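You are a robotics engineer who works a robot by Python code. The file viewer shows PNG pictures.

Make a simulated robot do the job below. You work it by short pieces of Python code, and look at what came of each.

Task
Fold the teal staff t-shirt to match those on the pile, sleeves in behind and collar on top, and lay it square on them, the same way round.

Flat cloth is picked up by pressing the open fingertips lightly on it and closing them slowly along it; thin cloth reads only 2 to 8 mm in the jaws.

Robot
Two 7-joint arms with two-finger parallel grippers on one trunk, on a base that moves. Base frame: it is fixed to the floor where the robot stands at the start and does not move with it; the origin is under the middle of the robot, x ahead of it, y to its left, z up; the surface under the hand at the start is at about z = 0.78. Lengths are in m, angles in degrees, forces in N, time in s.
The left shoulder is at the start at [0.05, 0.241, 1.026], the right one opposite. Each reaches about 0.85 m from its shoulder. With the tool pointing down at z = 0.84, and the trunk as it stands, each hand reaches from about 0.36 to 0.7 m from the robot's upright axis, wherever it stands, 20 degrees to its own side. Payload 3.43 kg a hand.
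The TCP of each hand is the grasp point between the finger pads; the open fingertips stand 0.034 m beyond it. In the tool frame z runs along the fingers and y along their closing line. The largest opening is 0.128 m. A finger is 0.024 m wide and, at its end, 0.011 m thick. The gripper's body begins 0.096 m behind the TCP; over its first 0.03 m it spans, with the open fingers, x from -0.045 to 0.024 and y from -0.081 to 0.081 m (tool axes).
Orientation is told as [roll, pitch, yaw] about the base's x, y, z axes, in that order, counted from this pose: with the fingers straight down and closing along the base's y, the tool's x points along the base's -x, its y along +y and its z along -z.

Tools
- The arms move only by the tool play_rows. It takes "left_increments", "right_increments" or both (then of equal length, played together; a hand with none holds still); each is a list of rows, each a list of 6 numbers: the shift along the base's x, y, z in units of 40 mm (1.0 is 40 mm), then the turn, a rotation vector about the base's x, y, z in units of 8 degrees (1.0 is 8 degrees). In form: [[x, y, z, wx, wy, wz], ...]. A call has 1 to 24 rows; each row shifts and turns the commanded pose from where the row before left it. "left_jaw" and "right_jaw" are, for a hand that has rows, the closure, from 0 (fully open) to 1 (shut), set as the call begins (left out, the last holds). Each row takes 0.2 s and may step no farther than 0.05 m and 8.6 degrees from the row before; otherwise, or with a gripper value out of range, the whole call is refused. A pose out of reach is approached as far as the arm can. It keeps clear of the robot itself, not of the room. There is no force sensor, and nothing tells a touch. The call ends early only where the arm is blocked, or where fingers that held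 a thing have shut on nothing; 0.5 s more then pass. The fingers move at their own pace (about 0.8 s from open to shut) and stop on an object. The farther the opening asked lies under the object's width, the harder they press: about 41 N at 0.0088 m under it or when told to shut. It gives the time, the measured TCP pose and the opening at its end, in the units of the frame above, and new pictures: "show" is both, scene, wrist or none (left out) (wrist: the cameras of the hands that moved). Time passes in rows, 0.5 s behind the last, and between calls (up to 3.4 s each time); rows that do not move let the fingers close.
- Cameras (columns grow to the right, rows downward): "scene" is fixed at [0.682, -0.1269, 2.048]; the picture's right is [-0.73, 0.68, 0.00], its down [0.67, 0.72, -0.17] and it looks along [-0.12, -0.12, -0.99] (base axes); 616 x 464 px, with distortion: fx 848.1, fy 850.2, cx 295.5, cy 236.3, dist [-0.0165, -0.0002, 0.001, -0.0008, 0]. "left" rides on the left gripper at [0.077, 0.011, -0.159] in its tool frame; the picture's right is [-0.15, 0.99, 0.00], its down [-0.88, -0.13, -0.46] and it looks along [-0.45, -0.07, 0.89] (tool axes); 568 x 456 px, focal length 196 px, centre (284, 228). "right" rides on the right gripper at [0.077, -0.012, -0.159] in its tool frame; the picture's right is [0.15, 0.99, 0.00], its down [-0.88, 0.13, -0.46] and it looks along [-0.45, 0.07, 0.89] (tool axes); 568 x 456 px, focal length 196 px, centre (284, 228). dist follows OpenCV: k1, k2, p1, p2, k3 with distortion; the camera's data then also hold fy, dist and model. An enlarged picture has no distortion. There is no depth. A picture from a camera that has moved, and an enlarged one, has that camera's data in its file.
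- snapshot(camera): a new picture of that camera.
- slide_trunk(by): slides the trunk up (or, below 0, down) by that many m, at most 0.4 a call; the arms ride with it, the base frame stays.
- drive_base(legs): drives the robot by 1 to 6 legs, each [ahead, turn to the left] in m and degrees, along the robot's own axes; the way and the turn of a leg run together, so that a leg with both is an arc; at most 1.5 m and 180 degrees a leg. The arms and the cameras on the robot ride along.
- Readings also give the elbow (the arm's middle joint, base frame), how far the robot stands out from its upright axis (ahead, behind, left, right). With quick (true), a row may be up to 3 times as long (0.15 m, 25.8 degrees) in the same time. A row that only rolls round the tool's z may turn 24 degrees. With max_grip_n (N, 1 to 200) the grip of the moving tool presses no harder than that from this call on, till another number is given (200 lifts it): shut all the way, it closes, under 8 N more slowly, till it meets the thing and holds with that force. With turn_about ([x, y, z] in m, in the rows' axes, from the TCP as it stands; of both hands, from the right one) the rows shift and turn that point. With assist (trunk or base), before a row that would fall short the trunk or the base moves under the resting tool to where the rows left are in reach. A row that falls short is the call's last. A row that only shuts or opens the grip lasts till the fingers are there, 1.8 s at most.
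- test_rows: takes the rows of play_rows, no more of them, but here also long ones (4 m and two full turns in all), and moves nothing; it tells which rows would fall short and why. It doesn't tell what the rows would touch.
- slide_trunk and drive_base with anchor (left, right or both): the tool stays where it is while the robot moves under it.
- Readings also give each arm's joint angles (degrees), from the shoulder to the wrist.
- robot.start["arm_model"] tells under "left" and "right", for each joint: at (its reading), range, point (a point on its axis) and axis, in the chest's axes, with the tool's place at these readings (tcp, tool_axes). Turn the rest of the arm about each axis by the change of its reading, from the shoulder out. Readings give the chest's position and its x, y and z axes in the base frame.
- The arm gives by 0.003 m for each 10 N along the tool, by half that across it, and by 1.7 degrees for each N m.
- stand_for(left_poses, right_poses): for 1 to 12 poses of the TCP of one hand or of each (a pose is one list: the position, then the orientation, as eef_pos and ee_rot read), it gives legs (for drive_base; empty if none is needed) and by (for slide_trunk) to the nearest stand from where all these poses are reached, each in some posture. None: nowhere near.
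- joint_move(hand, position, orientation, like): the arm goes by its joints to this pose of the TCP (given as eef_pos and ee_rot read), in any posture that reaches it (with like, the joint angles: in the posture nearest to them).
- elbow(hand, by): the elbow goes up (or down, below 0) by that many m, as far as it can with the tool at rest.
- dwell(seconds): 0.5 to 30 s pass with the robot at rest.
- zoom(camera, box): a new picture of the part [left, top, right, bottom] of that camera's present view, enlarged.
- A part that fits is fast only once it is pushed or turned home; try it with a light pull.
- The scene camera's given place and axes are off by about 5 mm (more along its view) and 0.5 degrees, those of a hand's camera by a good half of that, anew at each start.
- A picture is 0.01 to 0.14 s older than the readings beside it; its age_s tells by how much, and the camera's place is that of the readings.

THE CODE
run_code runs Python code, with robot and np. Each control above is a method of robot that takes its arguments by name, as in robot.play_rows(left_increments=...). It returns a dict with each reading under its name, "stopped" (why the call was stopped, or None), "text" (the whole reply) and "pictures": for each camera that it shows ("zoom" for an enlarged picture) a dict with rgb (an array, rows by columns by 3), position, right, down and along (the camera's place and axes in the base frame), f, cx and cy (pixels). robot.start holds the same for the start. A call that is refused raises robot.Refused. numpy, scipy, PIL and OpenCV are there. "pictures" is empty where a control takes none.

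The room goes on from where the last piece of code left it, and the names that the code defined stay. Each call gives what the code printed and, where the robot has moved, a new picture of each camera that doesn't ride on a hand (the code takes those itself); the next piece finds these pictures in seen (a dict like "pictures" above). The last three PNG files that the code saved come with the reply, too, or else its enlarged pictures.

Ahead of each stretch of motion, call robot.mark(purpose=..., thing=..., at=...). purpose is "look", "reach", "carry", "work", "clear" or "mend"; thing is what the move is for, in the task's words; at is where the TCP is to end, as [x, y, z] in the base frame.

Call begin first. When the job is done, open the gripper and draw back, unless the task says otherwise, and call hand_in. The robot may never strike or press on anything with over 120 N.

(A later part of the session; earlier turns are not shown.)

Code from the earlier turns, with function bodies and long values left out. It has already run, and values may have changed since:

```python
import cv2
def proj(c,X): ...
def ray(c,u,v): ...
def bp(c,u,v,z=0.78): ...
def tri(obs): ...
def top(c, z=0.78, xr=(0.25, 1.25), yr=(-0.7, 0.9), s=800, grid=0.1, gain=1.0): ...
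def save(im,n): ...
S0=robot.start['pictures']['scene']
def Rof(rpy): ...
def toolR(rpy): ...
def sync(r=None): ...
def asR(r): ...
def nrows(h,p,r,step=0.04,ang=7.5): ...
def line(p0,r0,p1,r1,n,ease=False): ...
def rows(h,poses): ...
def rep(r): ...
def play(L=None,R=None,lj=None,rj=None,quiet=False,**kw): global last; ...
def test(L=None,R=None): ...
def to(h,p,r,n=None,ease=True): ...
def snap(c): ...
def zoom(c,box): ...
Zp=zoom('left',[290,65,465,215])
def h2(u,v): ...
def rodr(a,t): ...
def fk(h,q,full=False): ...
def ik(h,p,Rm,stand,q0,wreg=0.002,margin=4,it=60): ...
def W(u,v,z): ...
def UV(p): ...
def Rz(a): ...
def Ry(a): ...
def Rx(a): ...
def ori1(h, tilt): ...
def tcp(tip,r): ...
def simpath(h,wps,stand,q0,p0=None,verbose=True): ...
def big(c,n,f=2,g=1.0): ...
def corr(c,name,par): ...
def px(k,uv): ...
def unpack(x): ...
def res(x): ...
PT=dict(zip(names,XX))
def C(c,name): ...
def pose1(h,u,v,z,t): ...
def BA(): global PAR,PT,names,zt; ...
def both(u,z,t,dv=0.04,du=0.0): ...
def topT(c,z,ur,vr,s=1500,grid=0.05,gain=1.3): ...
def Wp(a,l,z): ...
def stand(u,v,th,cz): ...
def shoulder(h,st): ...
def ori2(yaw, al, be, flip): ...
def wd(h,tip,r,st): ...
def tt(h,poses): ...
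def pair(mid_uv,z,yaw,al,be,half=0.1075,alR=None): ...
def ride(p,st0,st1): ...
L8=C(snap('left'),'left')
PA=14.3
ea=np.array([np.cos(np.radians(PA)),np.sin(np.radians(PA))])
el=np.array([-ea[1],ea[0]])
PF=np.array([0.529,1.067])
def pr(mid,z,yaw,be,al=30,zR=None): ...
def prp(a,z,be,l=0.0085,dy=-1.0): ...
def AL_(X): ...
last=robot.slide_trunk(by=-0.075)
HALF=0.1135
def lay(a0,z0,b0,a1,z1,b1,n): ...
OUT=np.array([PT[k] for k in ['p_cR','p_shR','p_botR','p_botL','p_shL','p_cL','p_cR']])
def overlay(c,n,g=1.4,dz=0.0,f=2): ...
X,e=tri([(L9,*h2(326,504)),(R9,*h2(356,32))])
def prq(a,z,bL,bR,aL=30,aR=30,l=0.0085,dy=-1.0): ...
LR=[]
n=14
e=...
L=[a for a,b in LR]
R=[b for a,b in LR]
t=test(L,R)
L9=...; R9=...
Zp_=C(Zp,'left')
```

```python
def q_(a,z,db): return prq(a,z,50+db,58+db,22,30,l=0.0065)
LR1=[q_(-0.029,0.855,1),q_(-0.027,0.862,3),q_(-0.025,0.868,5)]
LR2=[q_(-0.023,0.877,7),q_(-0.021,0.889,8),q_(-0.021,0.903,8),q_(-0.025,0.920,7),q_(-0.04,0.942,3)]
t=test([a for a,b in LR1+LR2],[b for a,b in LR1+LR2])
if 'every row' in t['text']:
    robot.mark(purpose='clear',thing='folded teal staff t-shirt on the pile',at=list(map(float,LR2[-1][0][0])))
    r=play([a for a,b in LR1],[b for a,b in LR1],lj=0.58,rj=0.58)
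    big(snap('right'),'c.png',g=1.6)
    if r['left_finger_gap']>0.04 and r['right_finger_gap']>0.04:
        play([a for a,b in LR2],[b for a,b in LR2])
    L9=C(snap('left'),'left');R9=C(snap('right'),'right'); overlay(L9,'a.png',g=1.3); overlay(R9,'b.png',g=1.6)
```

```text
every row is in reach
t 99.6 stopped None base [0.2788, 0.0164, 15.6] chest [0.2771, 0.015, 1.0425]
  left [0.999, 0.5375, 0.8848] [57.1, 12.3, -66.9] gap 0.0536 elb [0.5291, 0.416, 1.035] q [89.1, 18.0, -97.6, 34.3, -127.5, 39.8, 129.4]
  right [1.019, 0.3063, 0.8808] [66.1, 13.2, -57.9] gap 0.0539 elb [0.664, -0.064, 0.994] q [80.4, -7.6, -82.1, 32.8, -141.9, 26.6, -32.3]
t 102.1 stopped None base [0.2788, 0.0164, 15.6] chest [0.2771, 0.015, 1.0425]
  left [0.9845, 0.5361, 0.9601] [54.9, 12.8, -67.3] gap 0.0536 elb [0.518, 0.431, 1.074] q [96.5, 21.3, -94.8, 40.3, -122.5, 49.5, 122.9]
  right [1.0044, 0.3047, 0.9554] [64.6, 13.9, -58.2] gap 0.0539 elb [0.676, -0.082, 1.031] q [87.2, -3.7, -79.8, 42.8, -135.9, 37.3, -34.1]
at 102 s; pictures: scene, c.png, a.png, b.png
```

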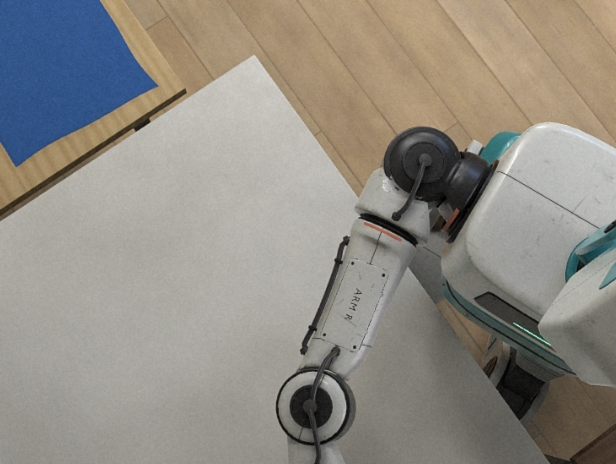

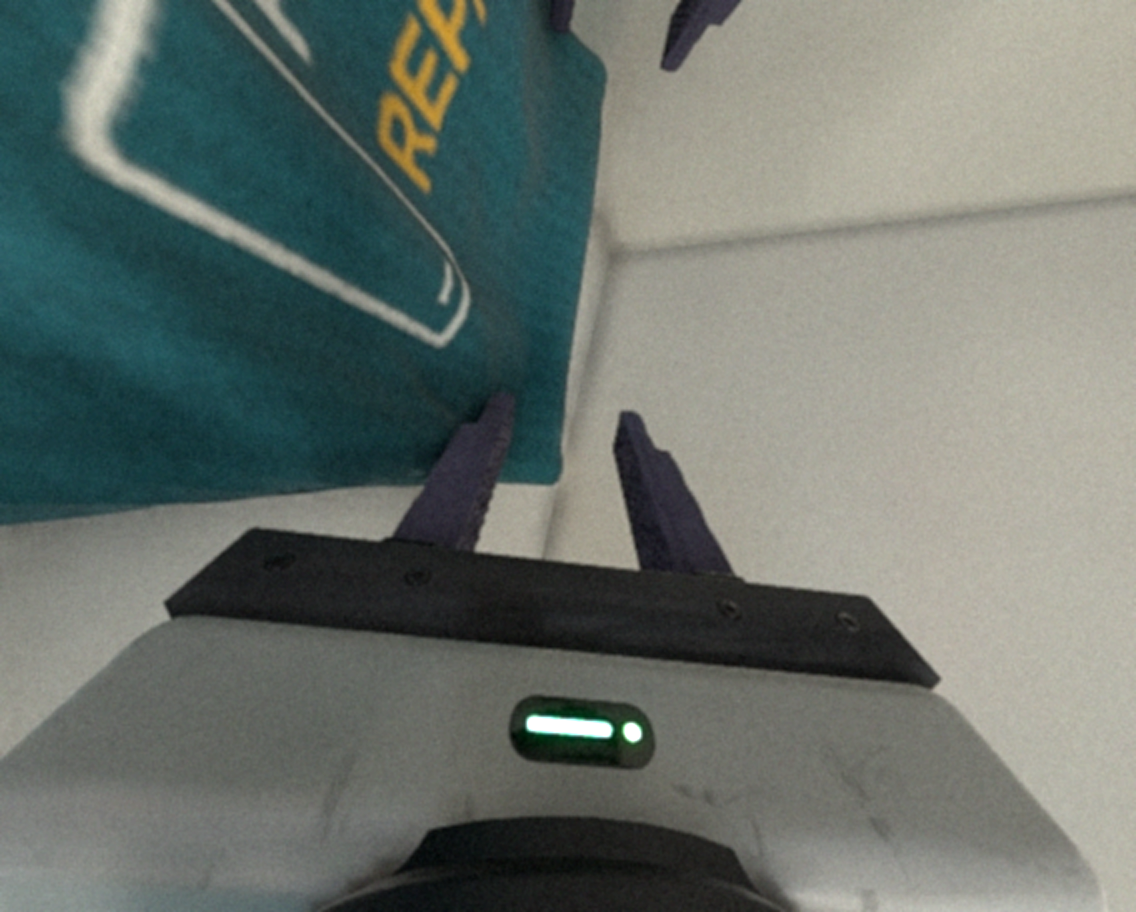

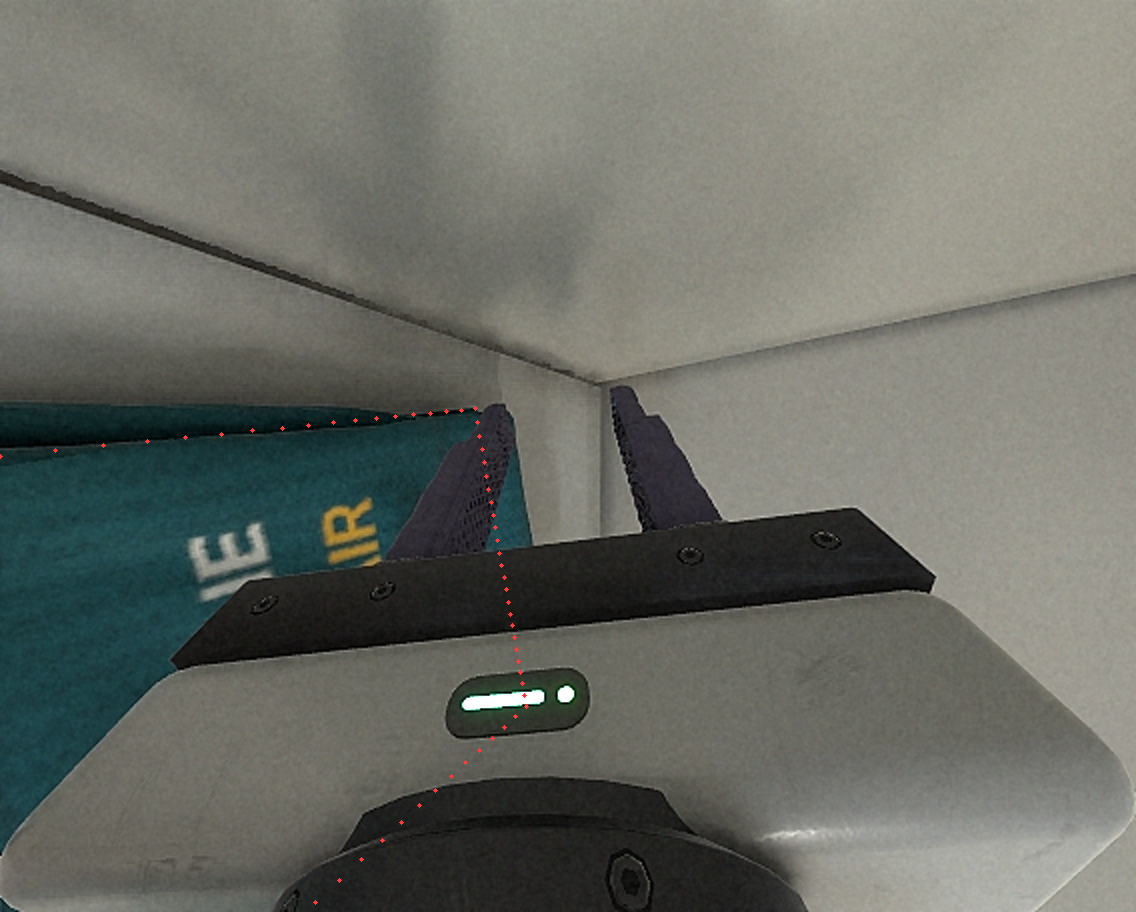

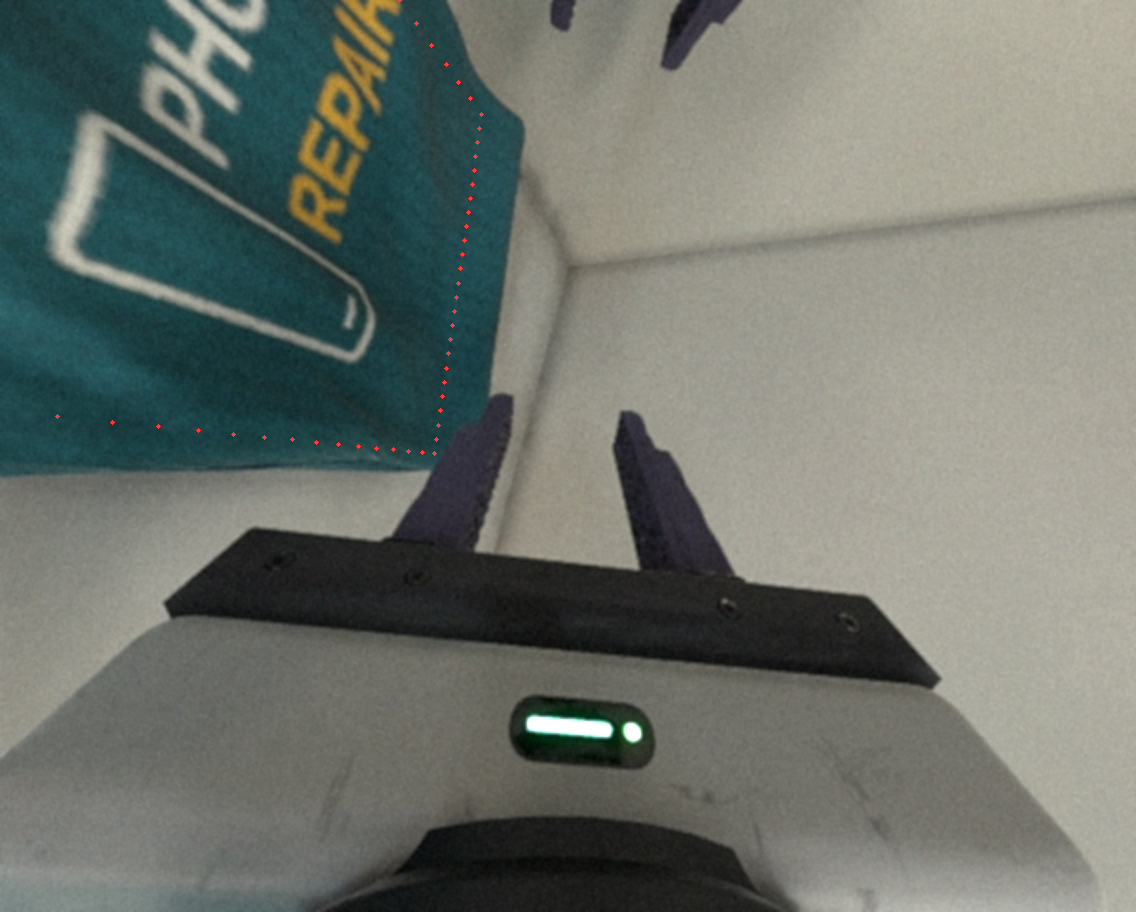

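```python
def one(a,l,z,al,be,dy=0):
    r=ori2(PA+90+dy,al,be,1); return (tcp(Wp(a,l,z),r),r)
L=to('left',*one(-0.33,0.06,1.13,30,45),n=13); R=to('right',*one(-0.25,-0.20,1.09,32,25),n=13)
t=test(L,R)
if 'every row' in t['text']:
    robot.mark(purpose='clear',thing='folded teal staff t-shirt on the pile',at=list(map(float,L[-1][0])))
    play(L,R,lj=0.0,rj=0.0)
    L10=C(snap('left'),'left');R10=C(snap('right'),'right'); overlay(L10,'a.png',g=1.3); overlay(R10,'b.png',g=1.6)
```

```text
every row is in reach
t 105.2 stopped None base [0.2788, 0.0164, 15.6] chest [0.2772, 0.0149, 1.0409]
  left [0.7058, 0.4419, 1.1505] [48.9, 20.5, -62.0] gap 0.128 elb [0.374, 0.508, 1.19] q [130.4, 45.6, -91.9, 103.9, -109.0, 103.4, 140.7]
  right [0.8207, 0.1902, 1.1152] [29.1, 28.7, -69.3] gap 0.128 elb [0.689, -0.183, 1.125] q [104.2, 14.6, -61.4, 74.2, -96.2, 86.1, -25.7]
at 105 s; pictures: scene, a.png, b.png
```

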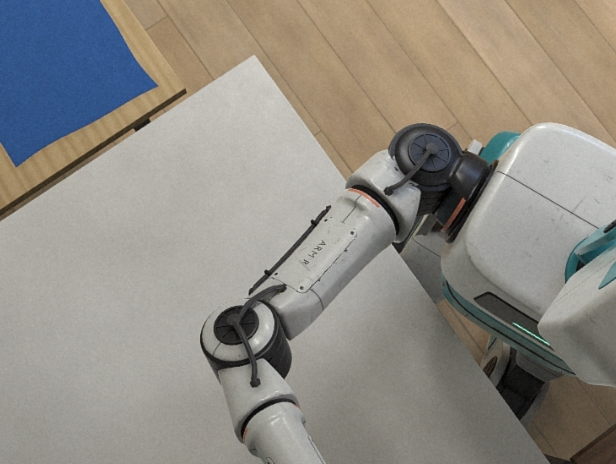

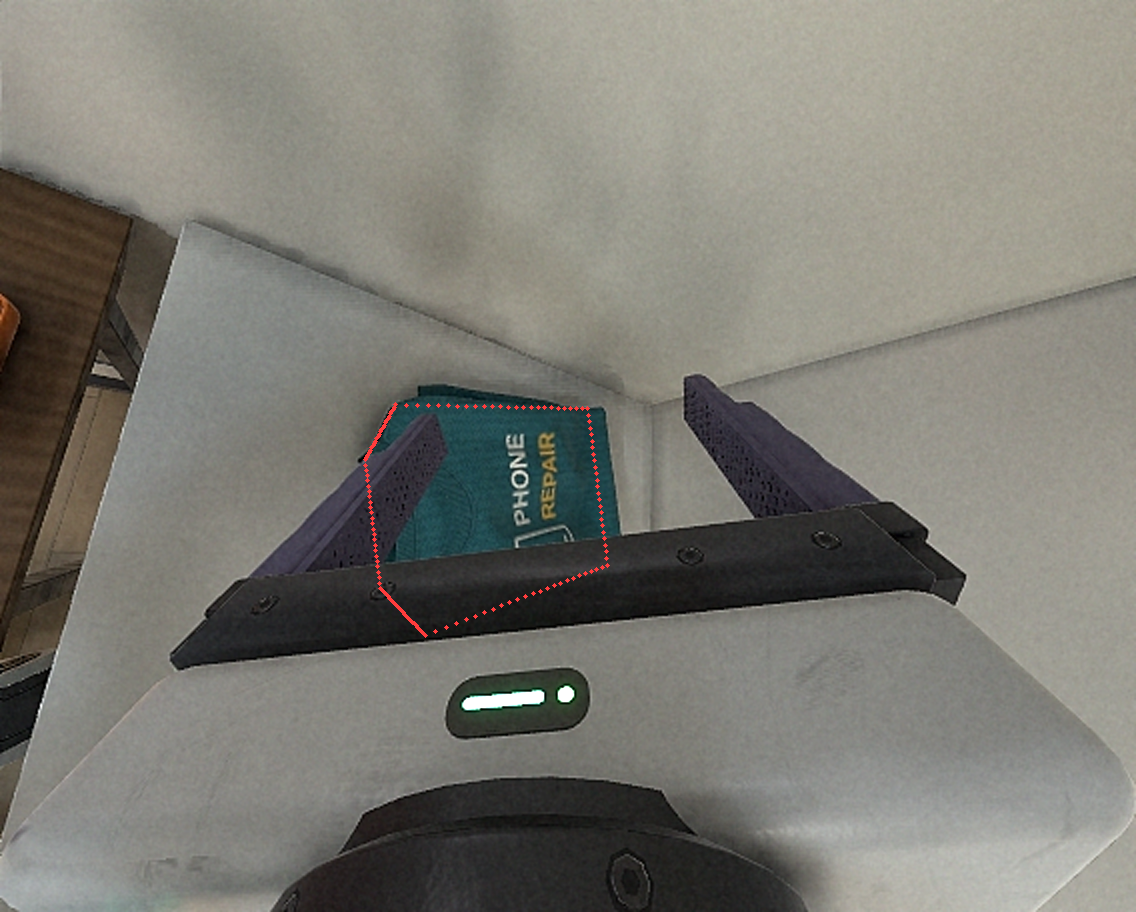

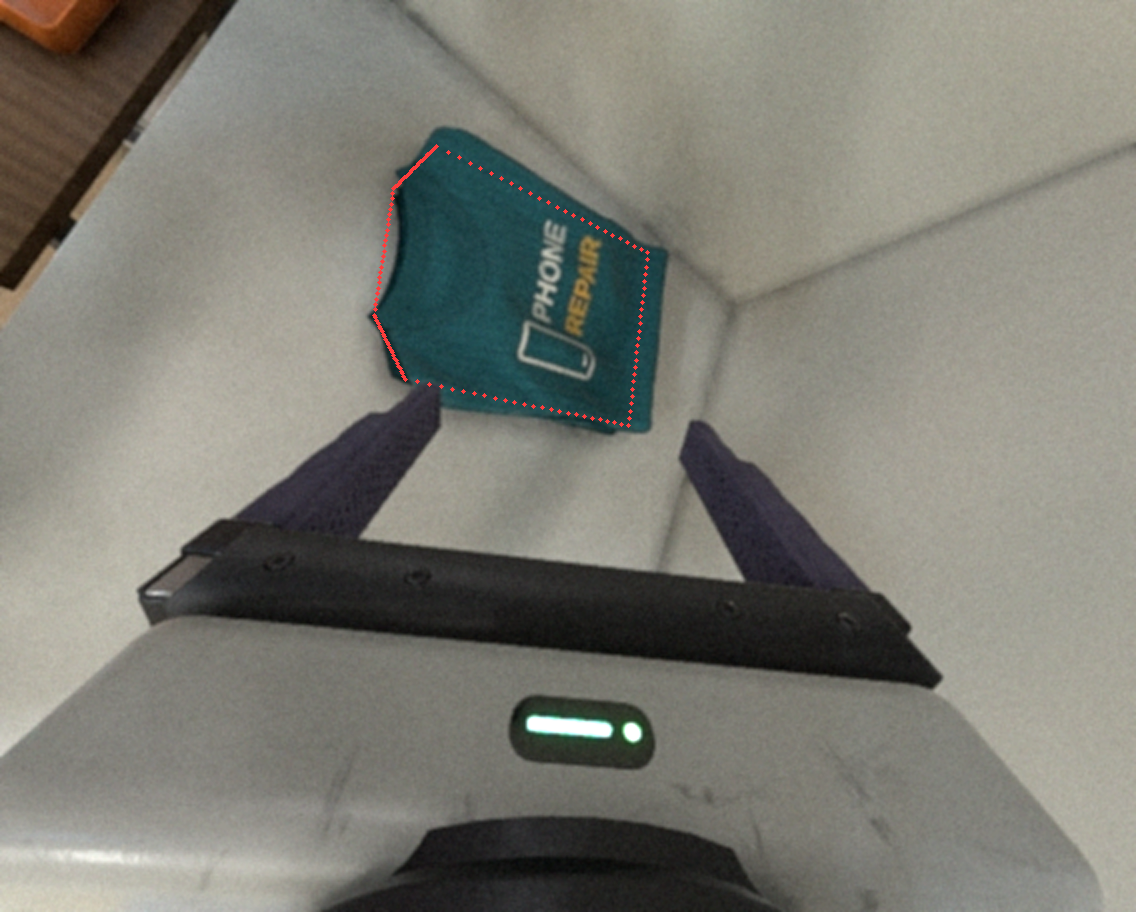

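```python
Zr10=C(zoom('right',[170,50,350,230]),'right'); Zl10=C(zoom('left',[170,180,325,295]),'left')
big(Zr10,'a.png',g=1.7); big(Zl10,'b.png',g=1.6)
im=topT(Zr10,0.835,(0.1,0.65),(0.78,1.28),s=1700,gain=1.6)
for a,b in zip(OUT[:-1],OUT[1:]):
    f=lambda p:(int((1.28-UV(p)[1])*1700),int((0.65-UV(p)[0])*1700)); cv2.line(im,f(a),f(b),(255,60,60),1)
save(im,'c.png')
```

```text
at 105 s; pictures: a.png, b.png, c.png
```

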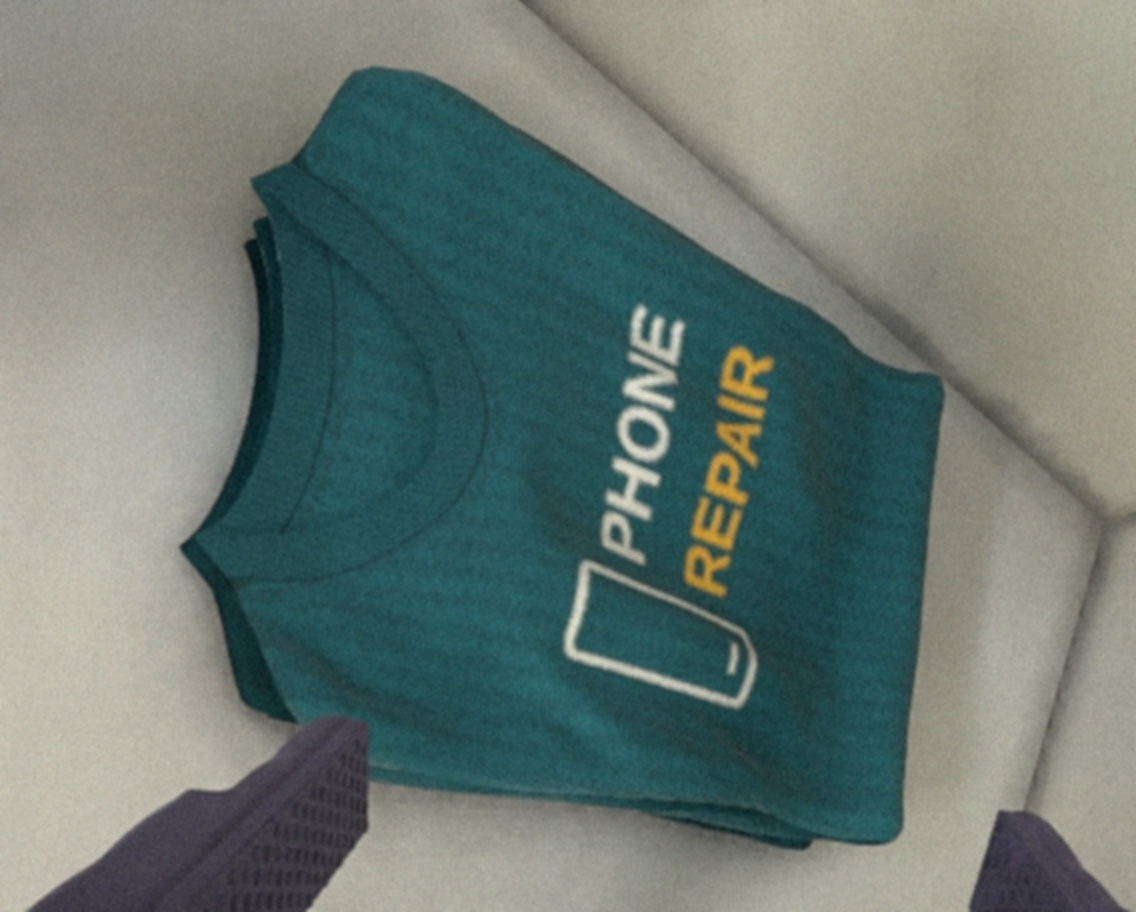

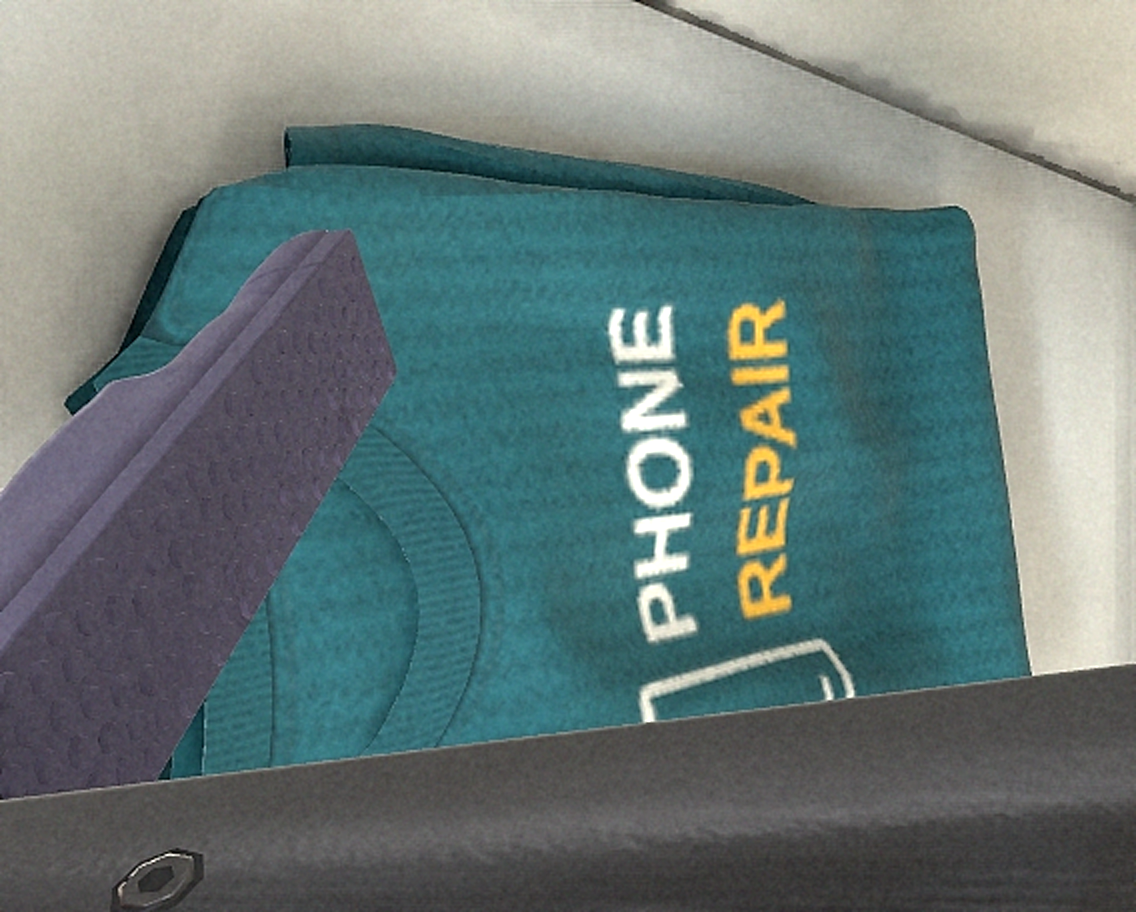

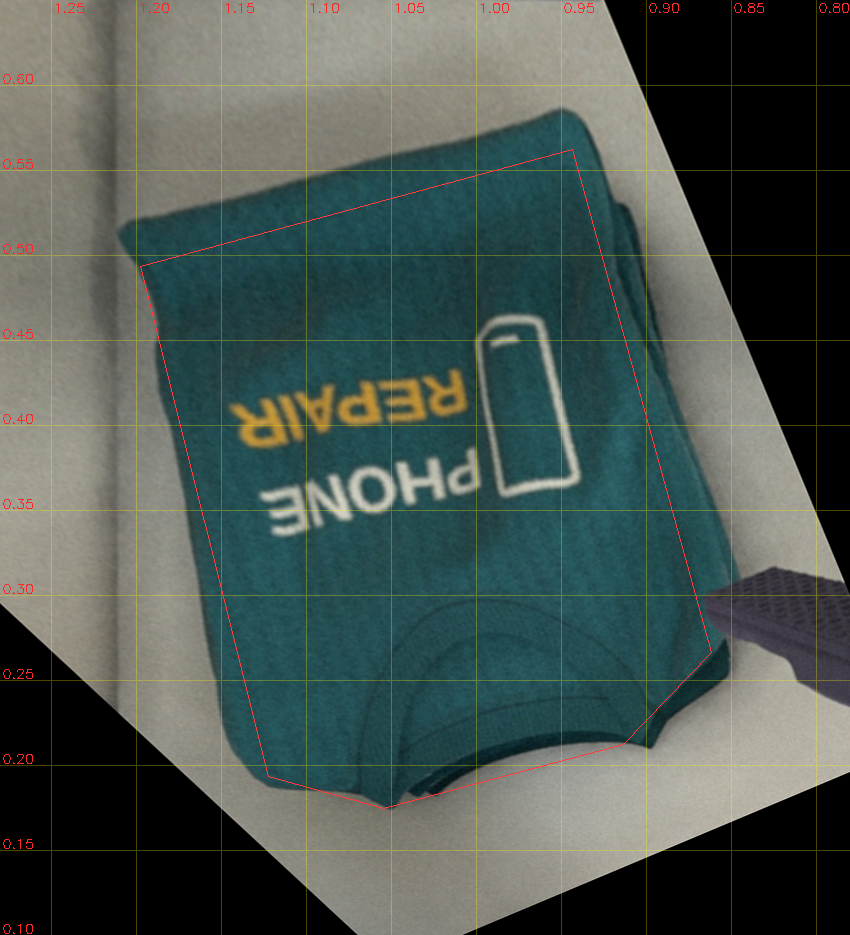

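```python
for k,(a,b) in {'far-left corner':((966,210),(940,379)),'E top':((612,313),(640,306)),'R foot':((786,302),(772,357)),'P foot':((695,633),(642,562)),'phone corner':((645,690),(587,562)),'neck seam L':((150,338),(295,163))}.items():
    X,e=tri([(Zl10,*h2(*a)),(Zr10,*h2(*b))]); print(k,AL_(X),e)
for zz in [0.82,0.83,0.84]:
    print(zz,'hem L corner',AL_(bp(Zl10,*h2(287,128),zz)),'top L edge',AL_(bp(Zl10,*h2(330,165),zz)),'right edge',AL_(bp(Zr10,*h2(375,782),zz)),'far R',AL_(bp(Zr10,*h2(898,838),zz)),'tips',AL_(bp(Zr10,*h2(252,181),zz)),AL_(bp(Zr10,*h2(197,538),zz)))
print('pile low collar now',AL_(bp(Zr10,*h2(180,546),PT['p_lcR'][2])),AL_(PT['p_lcR']),AL_(bp(Zr10,*h2(246,243),PT['p_lcL'][2])),AL_(PT['p_lcL']))
print([ (k,AL_(PT[k])) for k in ['p_cR','p_shR','p_botR','p_botL','p_shL','p_cL']])
```

```text
far-left corner [0.009  0.1308 0.8472] [array([ 1.4, -0.6]), array([-1.2,  0.4])]
E top [-0.1785  0.0912  0.8416] [array([ 3.1, -1.4]), array([-2.5,  0.6])]
R foot [-0.1065  0.091   0.8523] [array([ 1.4, -0.6]), array([-1.1,  0.3])]
P foot [-0.1576 -0.03    0.8373] [array([ 2., -1.]), array([-1.7,  0.4])]
phone corner [-0.19   -0.0443  0.8491] [array([ 1.8, -1. ]), array([-1.5,  0.3])]
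neck seam L [-0.3345  0.0902  0.829 ] [array([ 2.5, -1.1]), array([-1.9,  0.2])]
0.82 hem L corner [-0.2841  0.159   0.82  ] top L edge [-0.271  0.147  0.82 ] right edge [-0.2621 -0.1591  0.82  ] far R [ 0.0373 -0.1302  0.82  ] tips [-0.3476  0.0814  0.82  ] [-0.3457 -0.0749  0.82  ]
0.83 hem L corner [-0.288   0.1562  0.83  ] top L edge [-0.2752  0.1444  0.83  ] right edge [-0.264  -0.1608  0.83  ] far R [ 0.0288 -0.1325  0.83  ] tips [-0.3476  0.0744  0.83  ] [-0.3457 -0.0785  0.83  ]
0.84 hem L corner [-0.2919  0.1533  0.84  ] top L edge [-0.2794  0.1418  0.84  ] right edge [-0.2659 -0.1625  0.84  ] far R [ 0.0202 -0.1348  0.84  ] tips [-0.3476  0.0674  0.84  ] [-0.3457 -0.082   0.84  ]
pile low collar now [-0.3515 -0.0669  0.7811] [-0.3537 -0.0687  0.7811] [-0.346   0.0794  0.7808] [-0.349   0.0779  0.7808]
[('p_cR', array([-0.3449, -0.0705,  0.8   ])), ('p_shR', array([-0.3056, -0.134 ,  0.8112])), ('p_botR', array([ 0.0016, -0.1284,  0.813 ])), ('p_botL', array([-0.0025,  0.1353,  0.8198])), ('p_shL', array([-0.3117,  0.1362,  0.814 ])), ('p_cL', array([-0.3468,  0.0752,  0.8007]))]
at 105 s; pictures: none, as the robot has not moved
```

```python
Sn=snap('scene')
a=cv2.cvtColor(S0['rgb'],cv2.COLOR_RGB2GRAY).astype(np.float32); b=cv2.cvtColor(Sn['rgb'],cv2.COLOR_RGB2GRAY).astype(np.float32)
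for nm,(x0,y0,x1,y1) in {'white table corner':(228,40,292,92),'blue cloth and its table':(60,10,190,105)}.items():
    print(nm,cv2.phaseCorrelate(a[y0:y1,x0:x1],b[y0:y1,x0:x1]))
print('side table corner',proj(R10,PT['p_side'])*2, 'gaps',last['left_finger_gap'],last['right_finger_gap'])
save(np.hstack([S0['rgb'],Sn['rgb']]),'a.png'); big(snap('right'),'b.png',g=1.4)
```

```text
white table corner ((-0.04484966975873306, -0.11689251921141519), 1.0288155843262319)
blue cloth and its table ((0.45519419900911373, -0.04757277238277169), 1.0124836002970918)
side table corner [ -5.8167 291.6873] gaps 0.128 0.128
at 105 s; pictures: a.png, b.png
```

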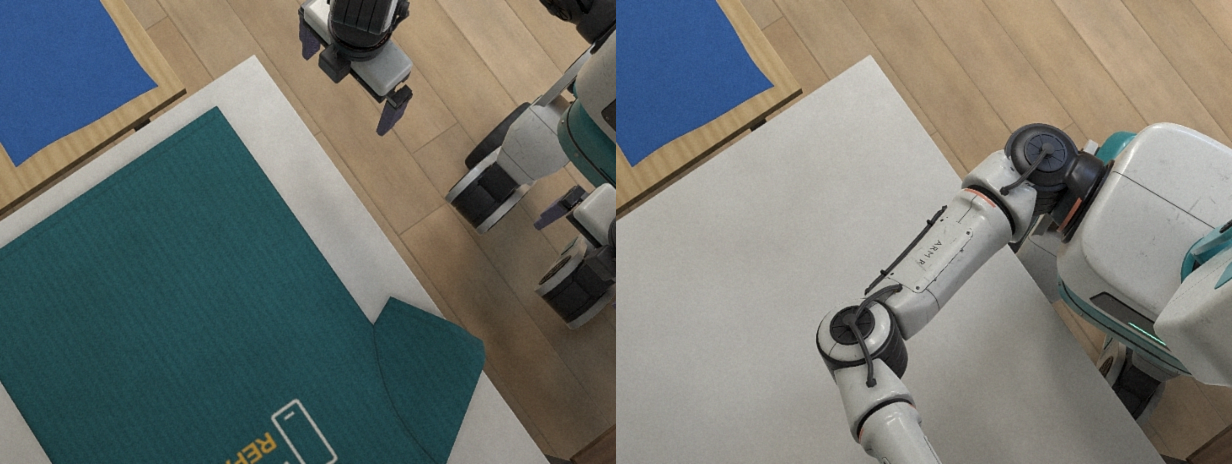

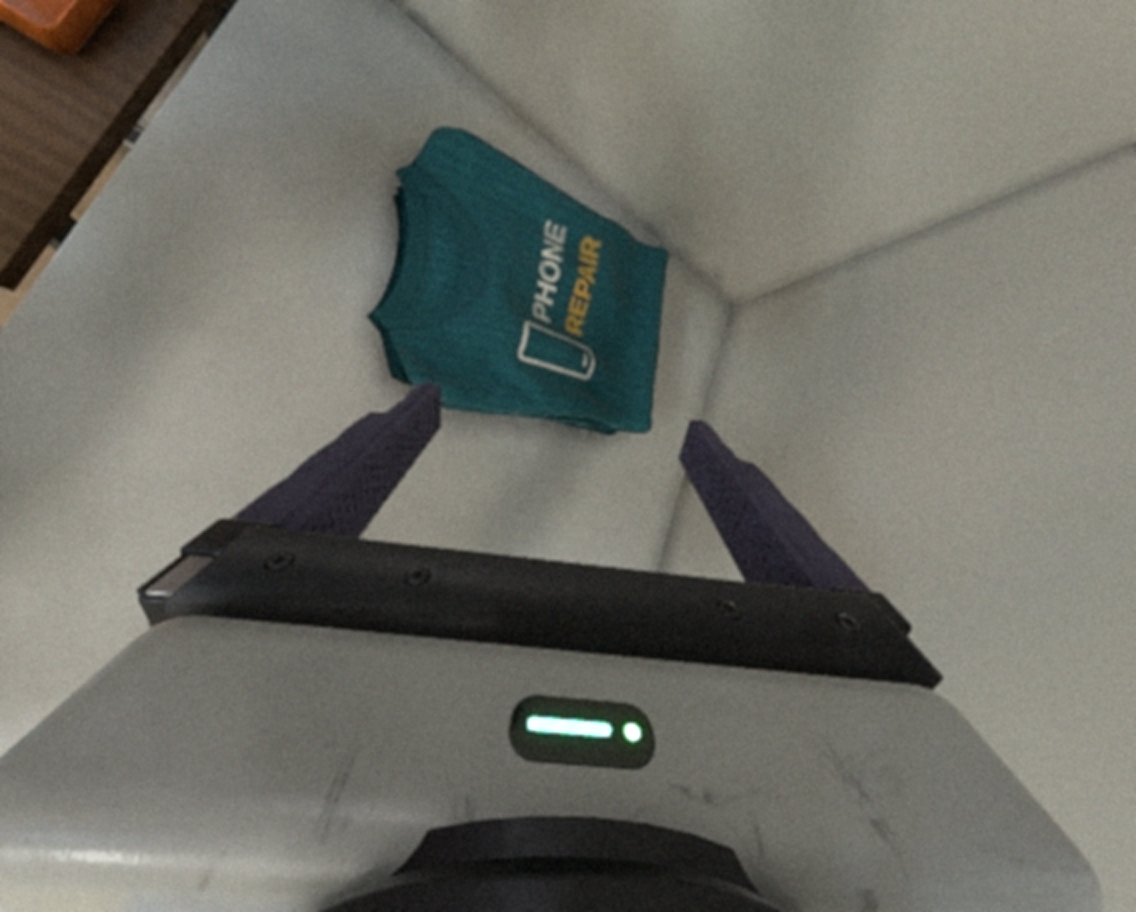

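Request:
hand_in()

```text
Handed in.
```

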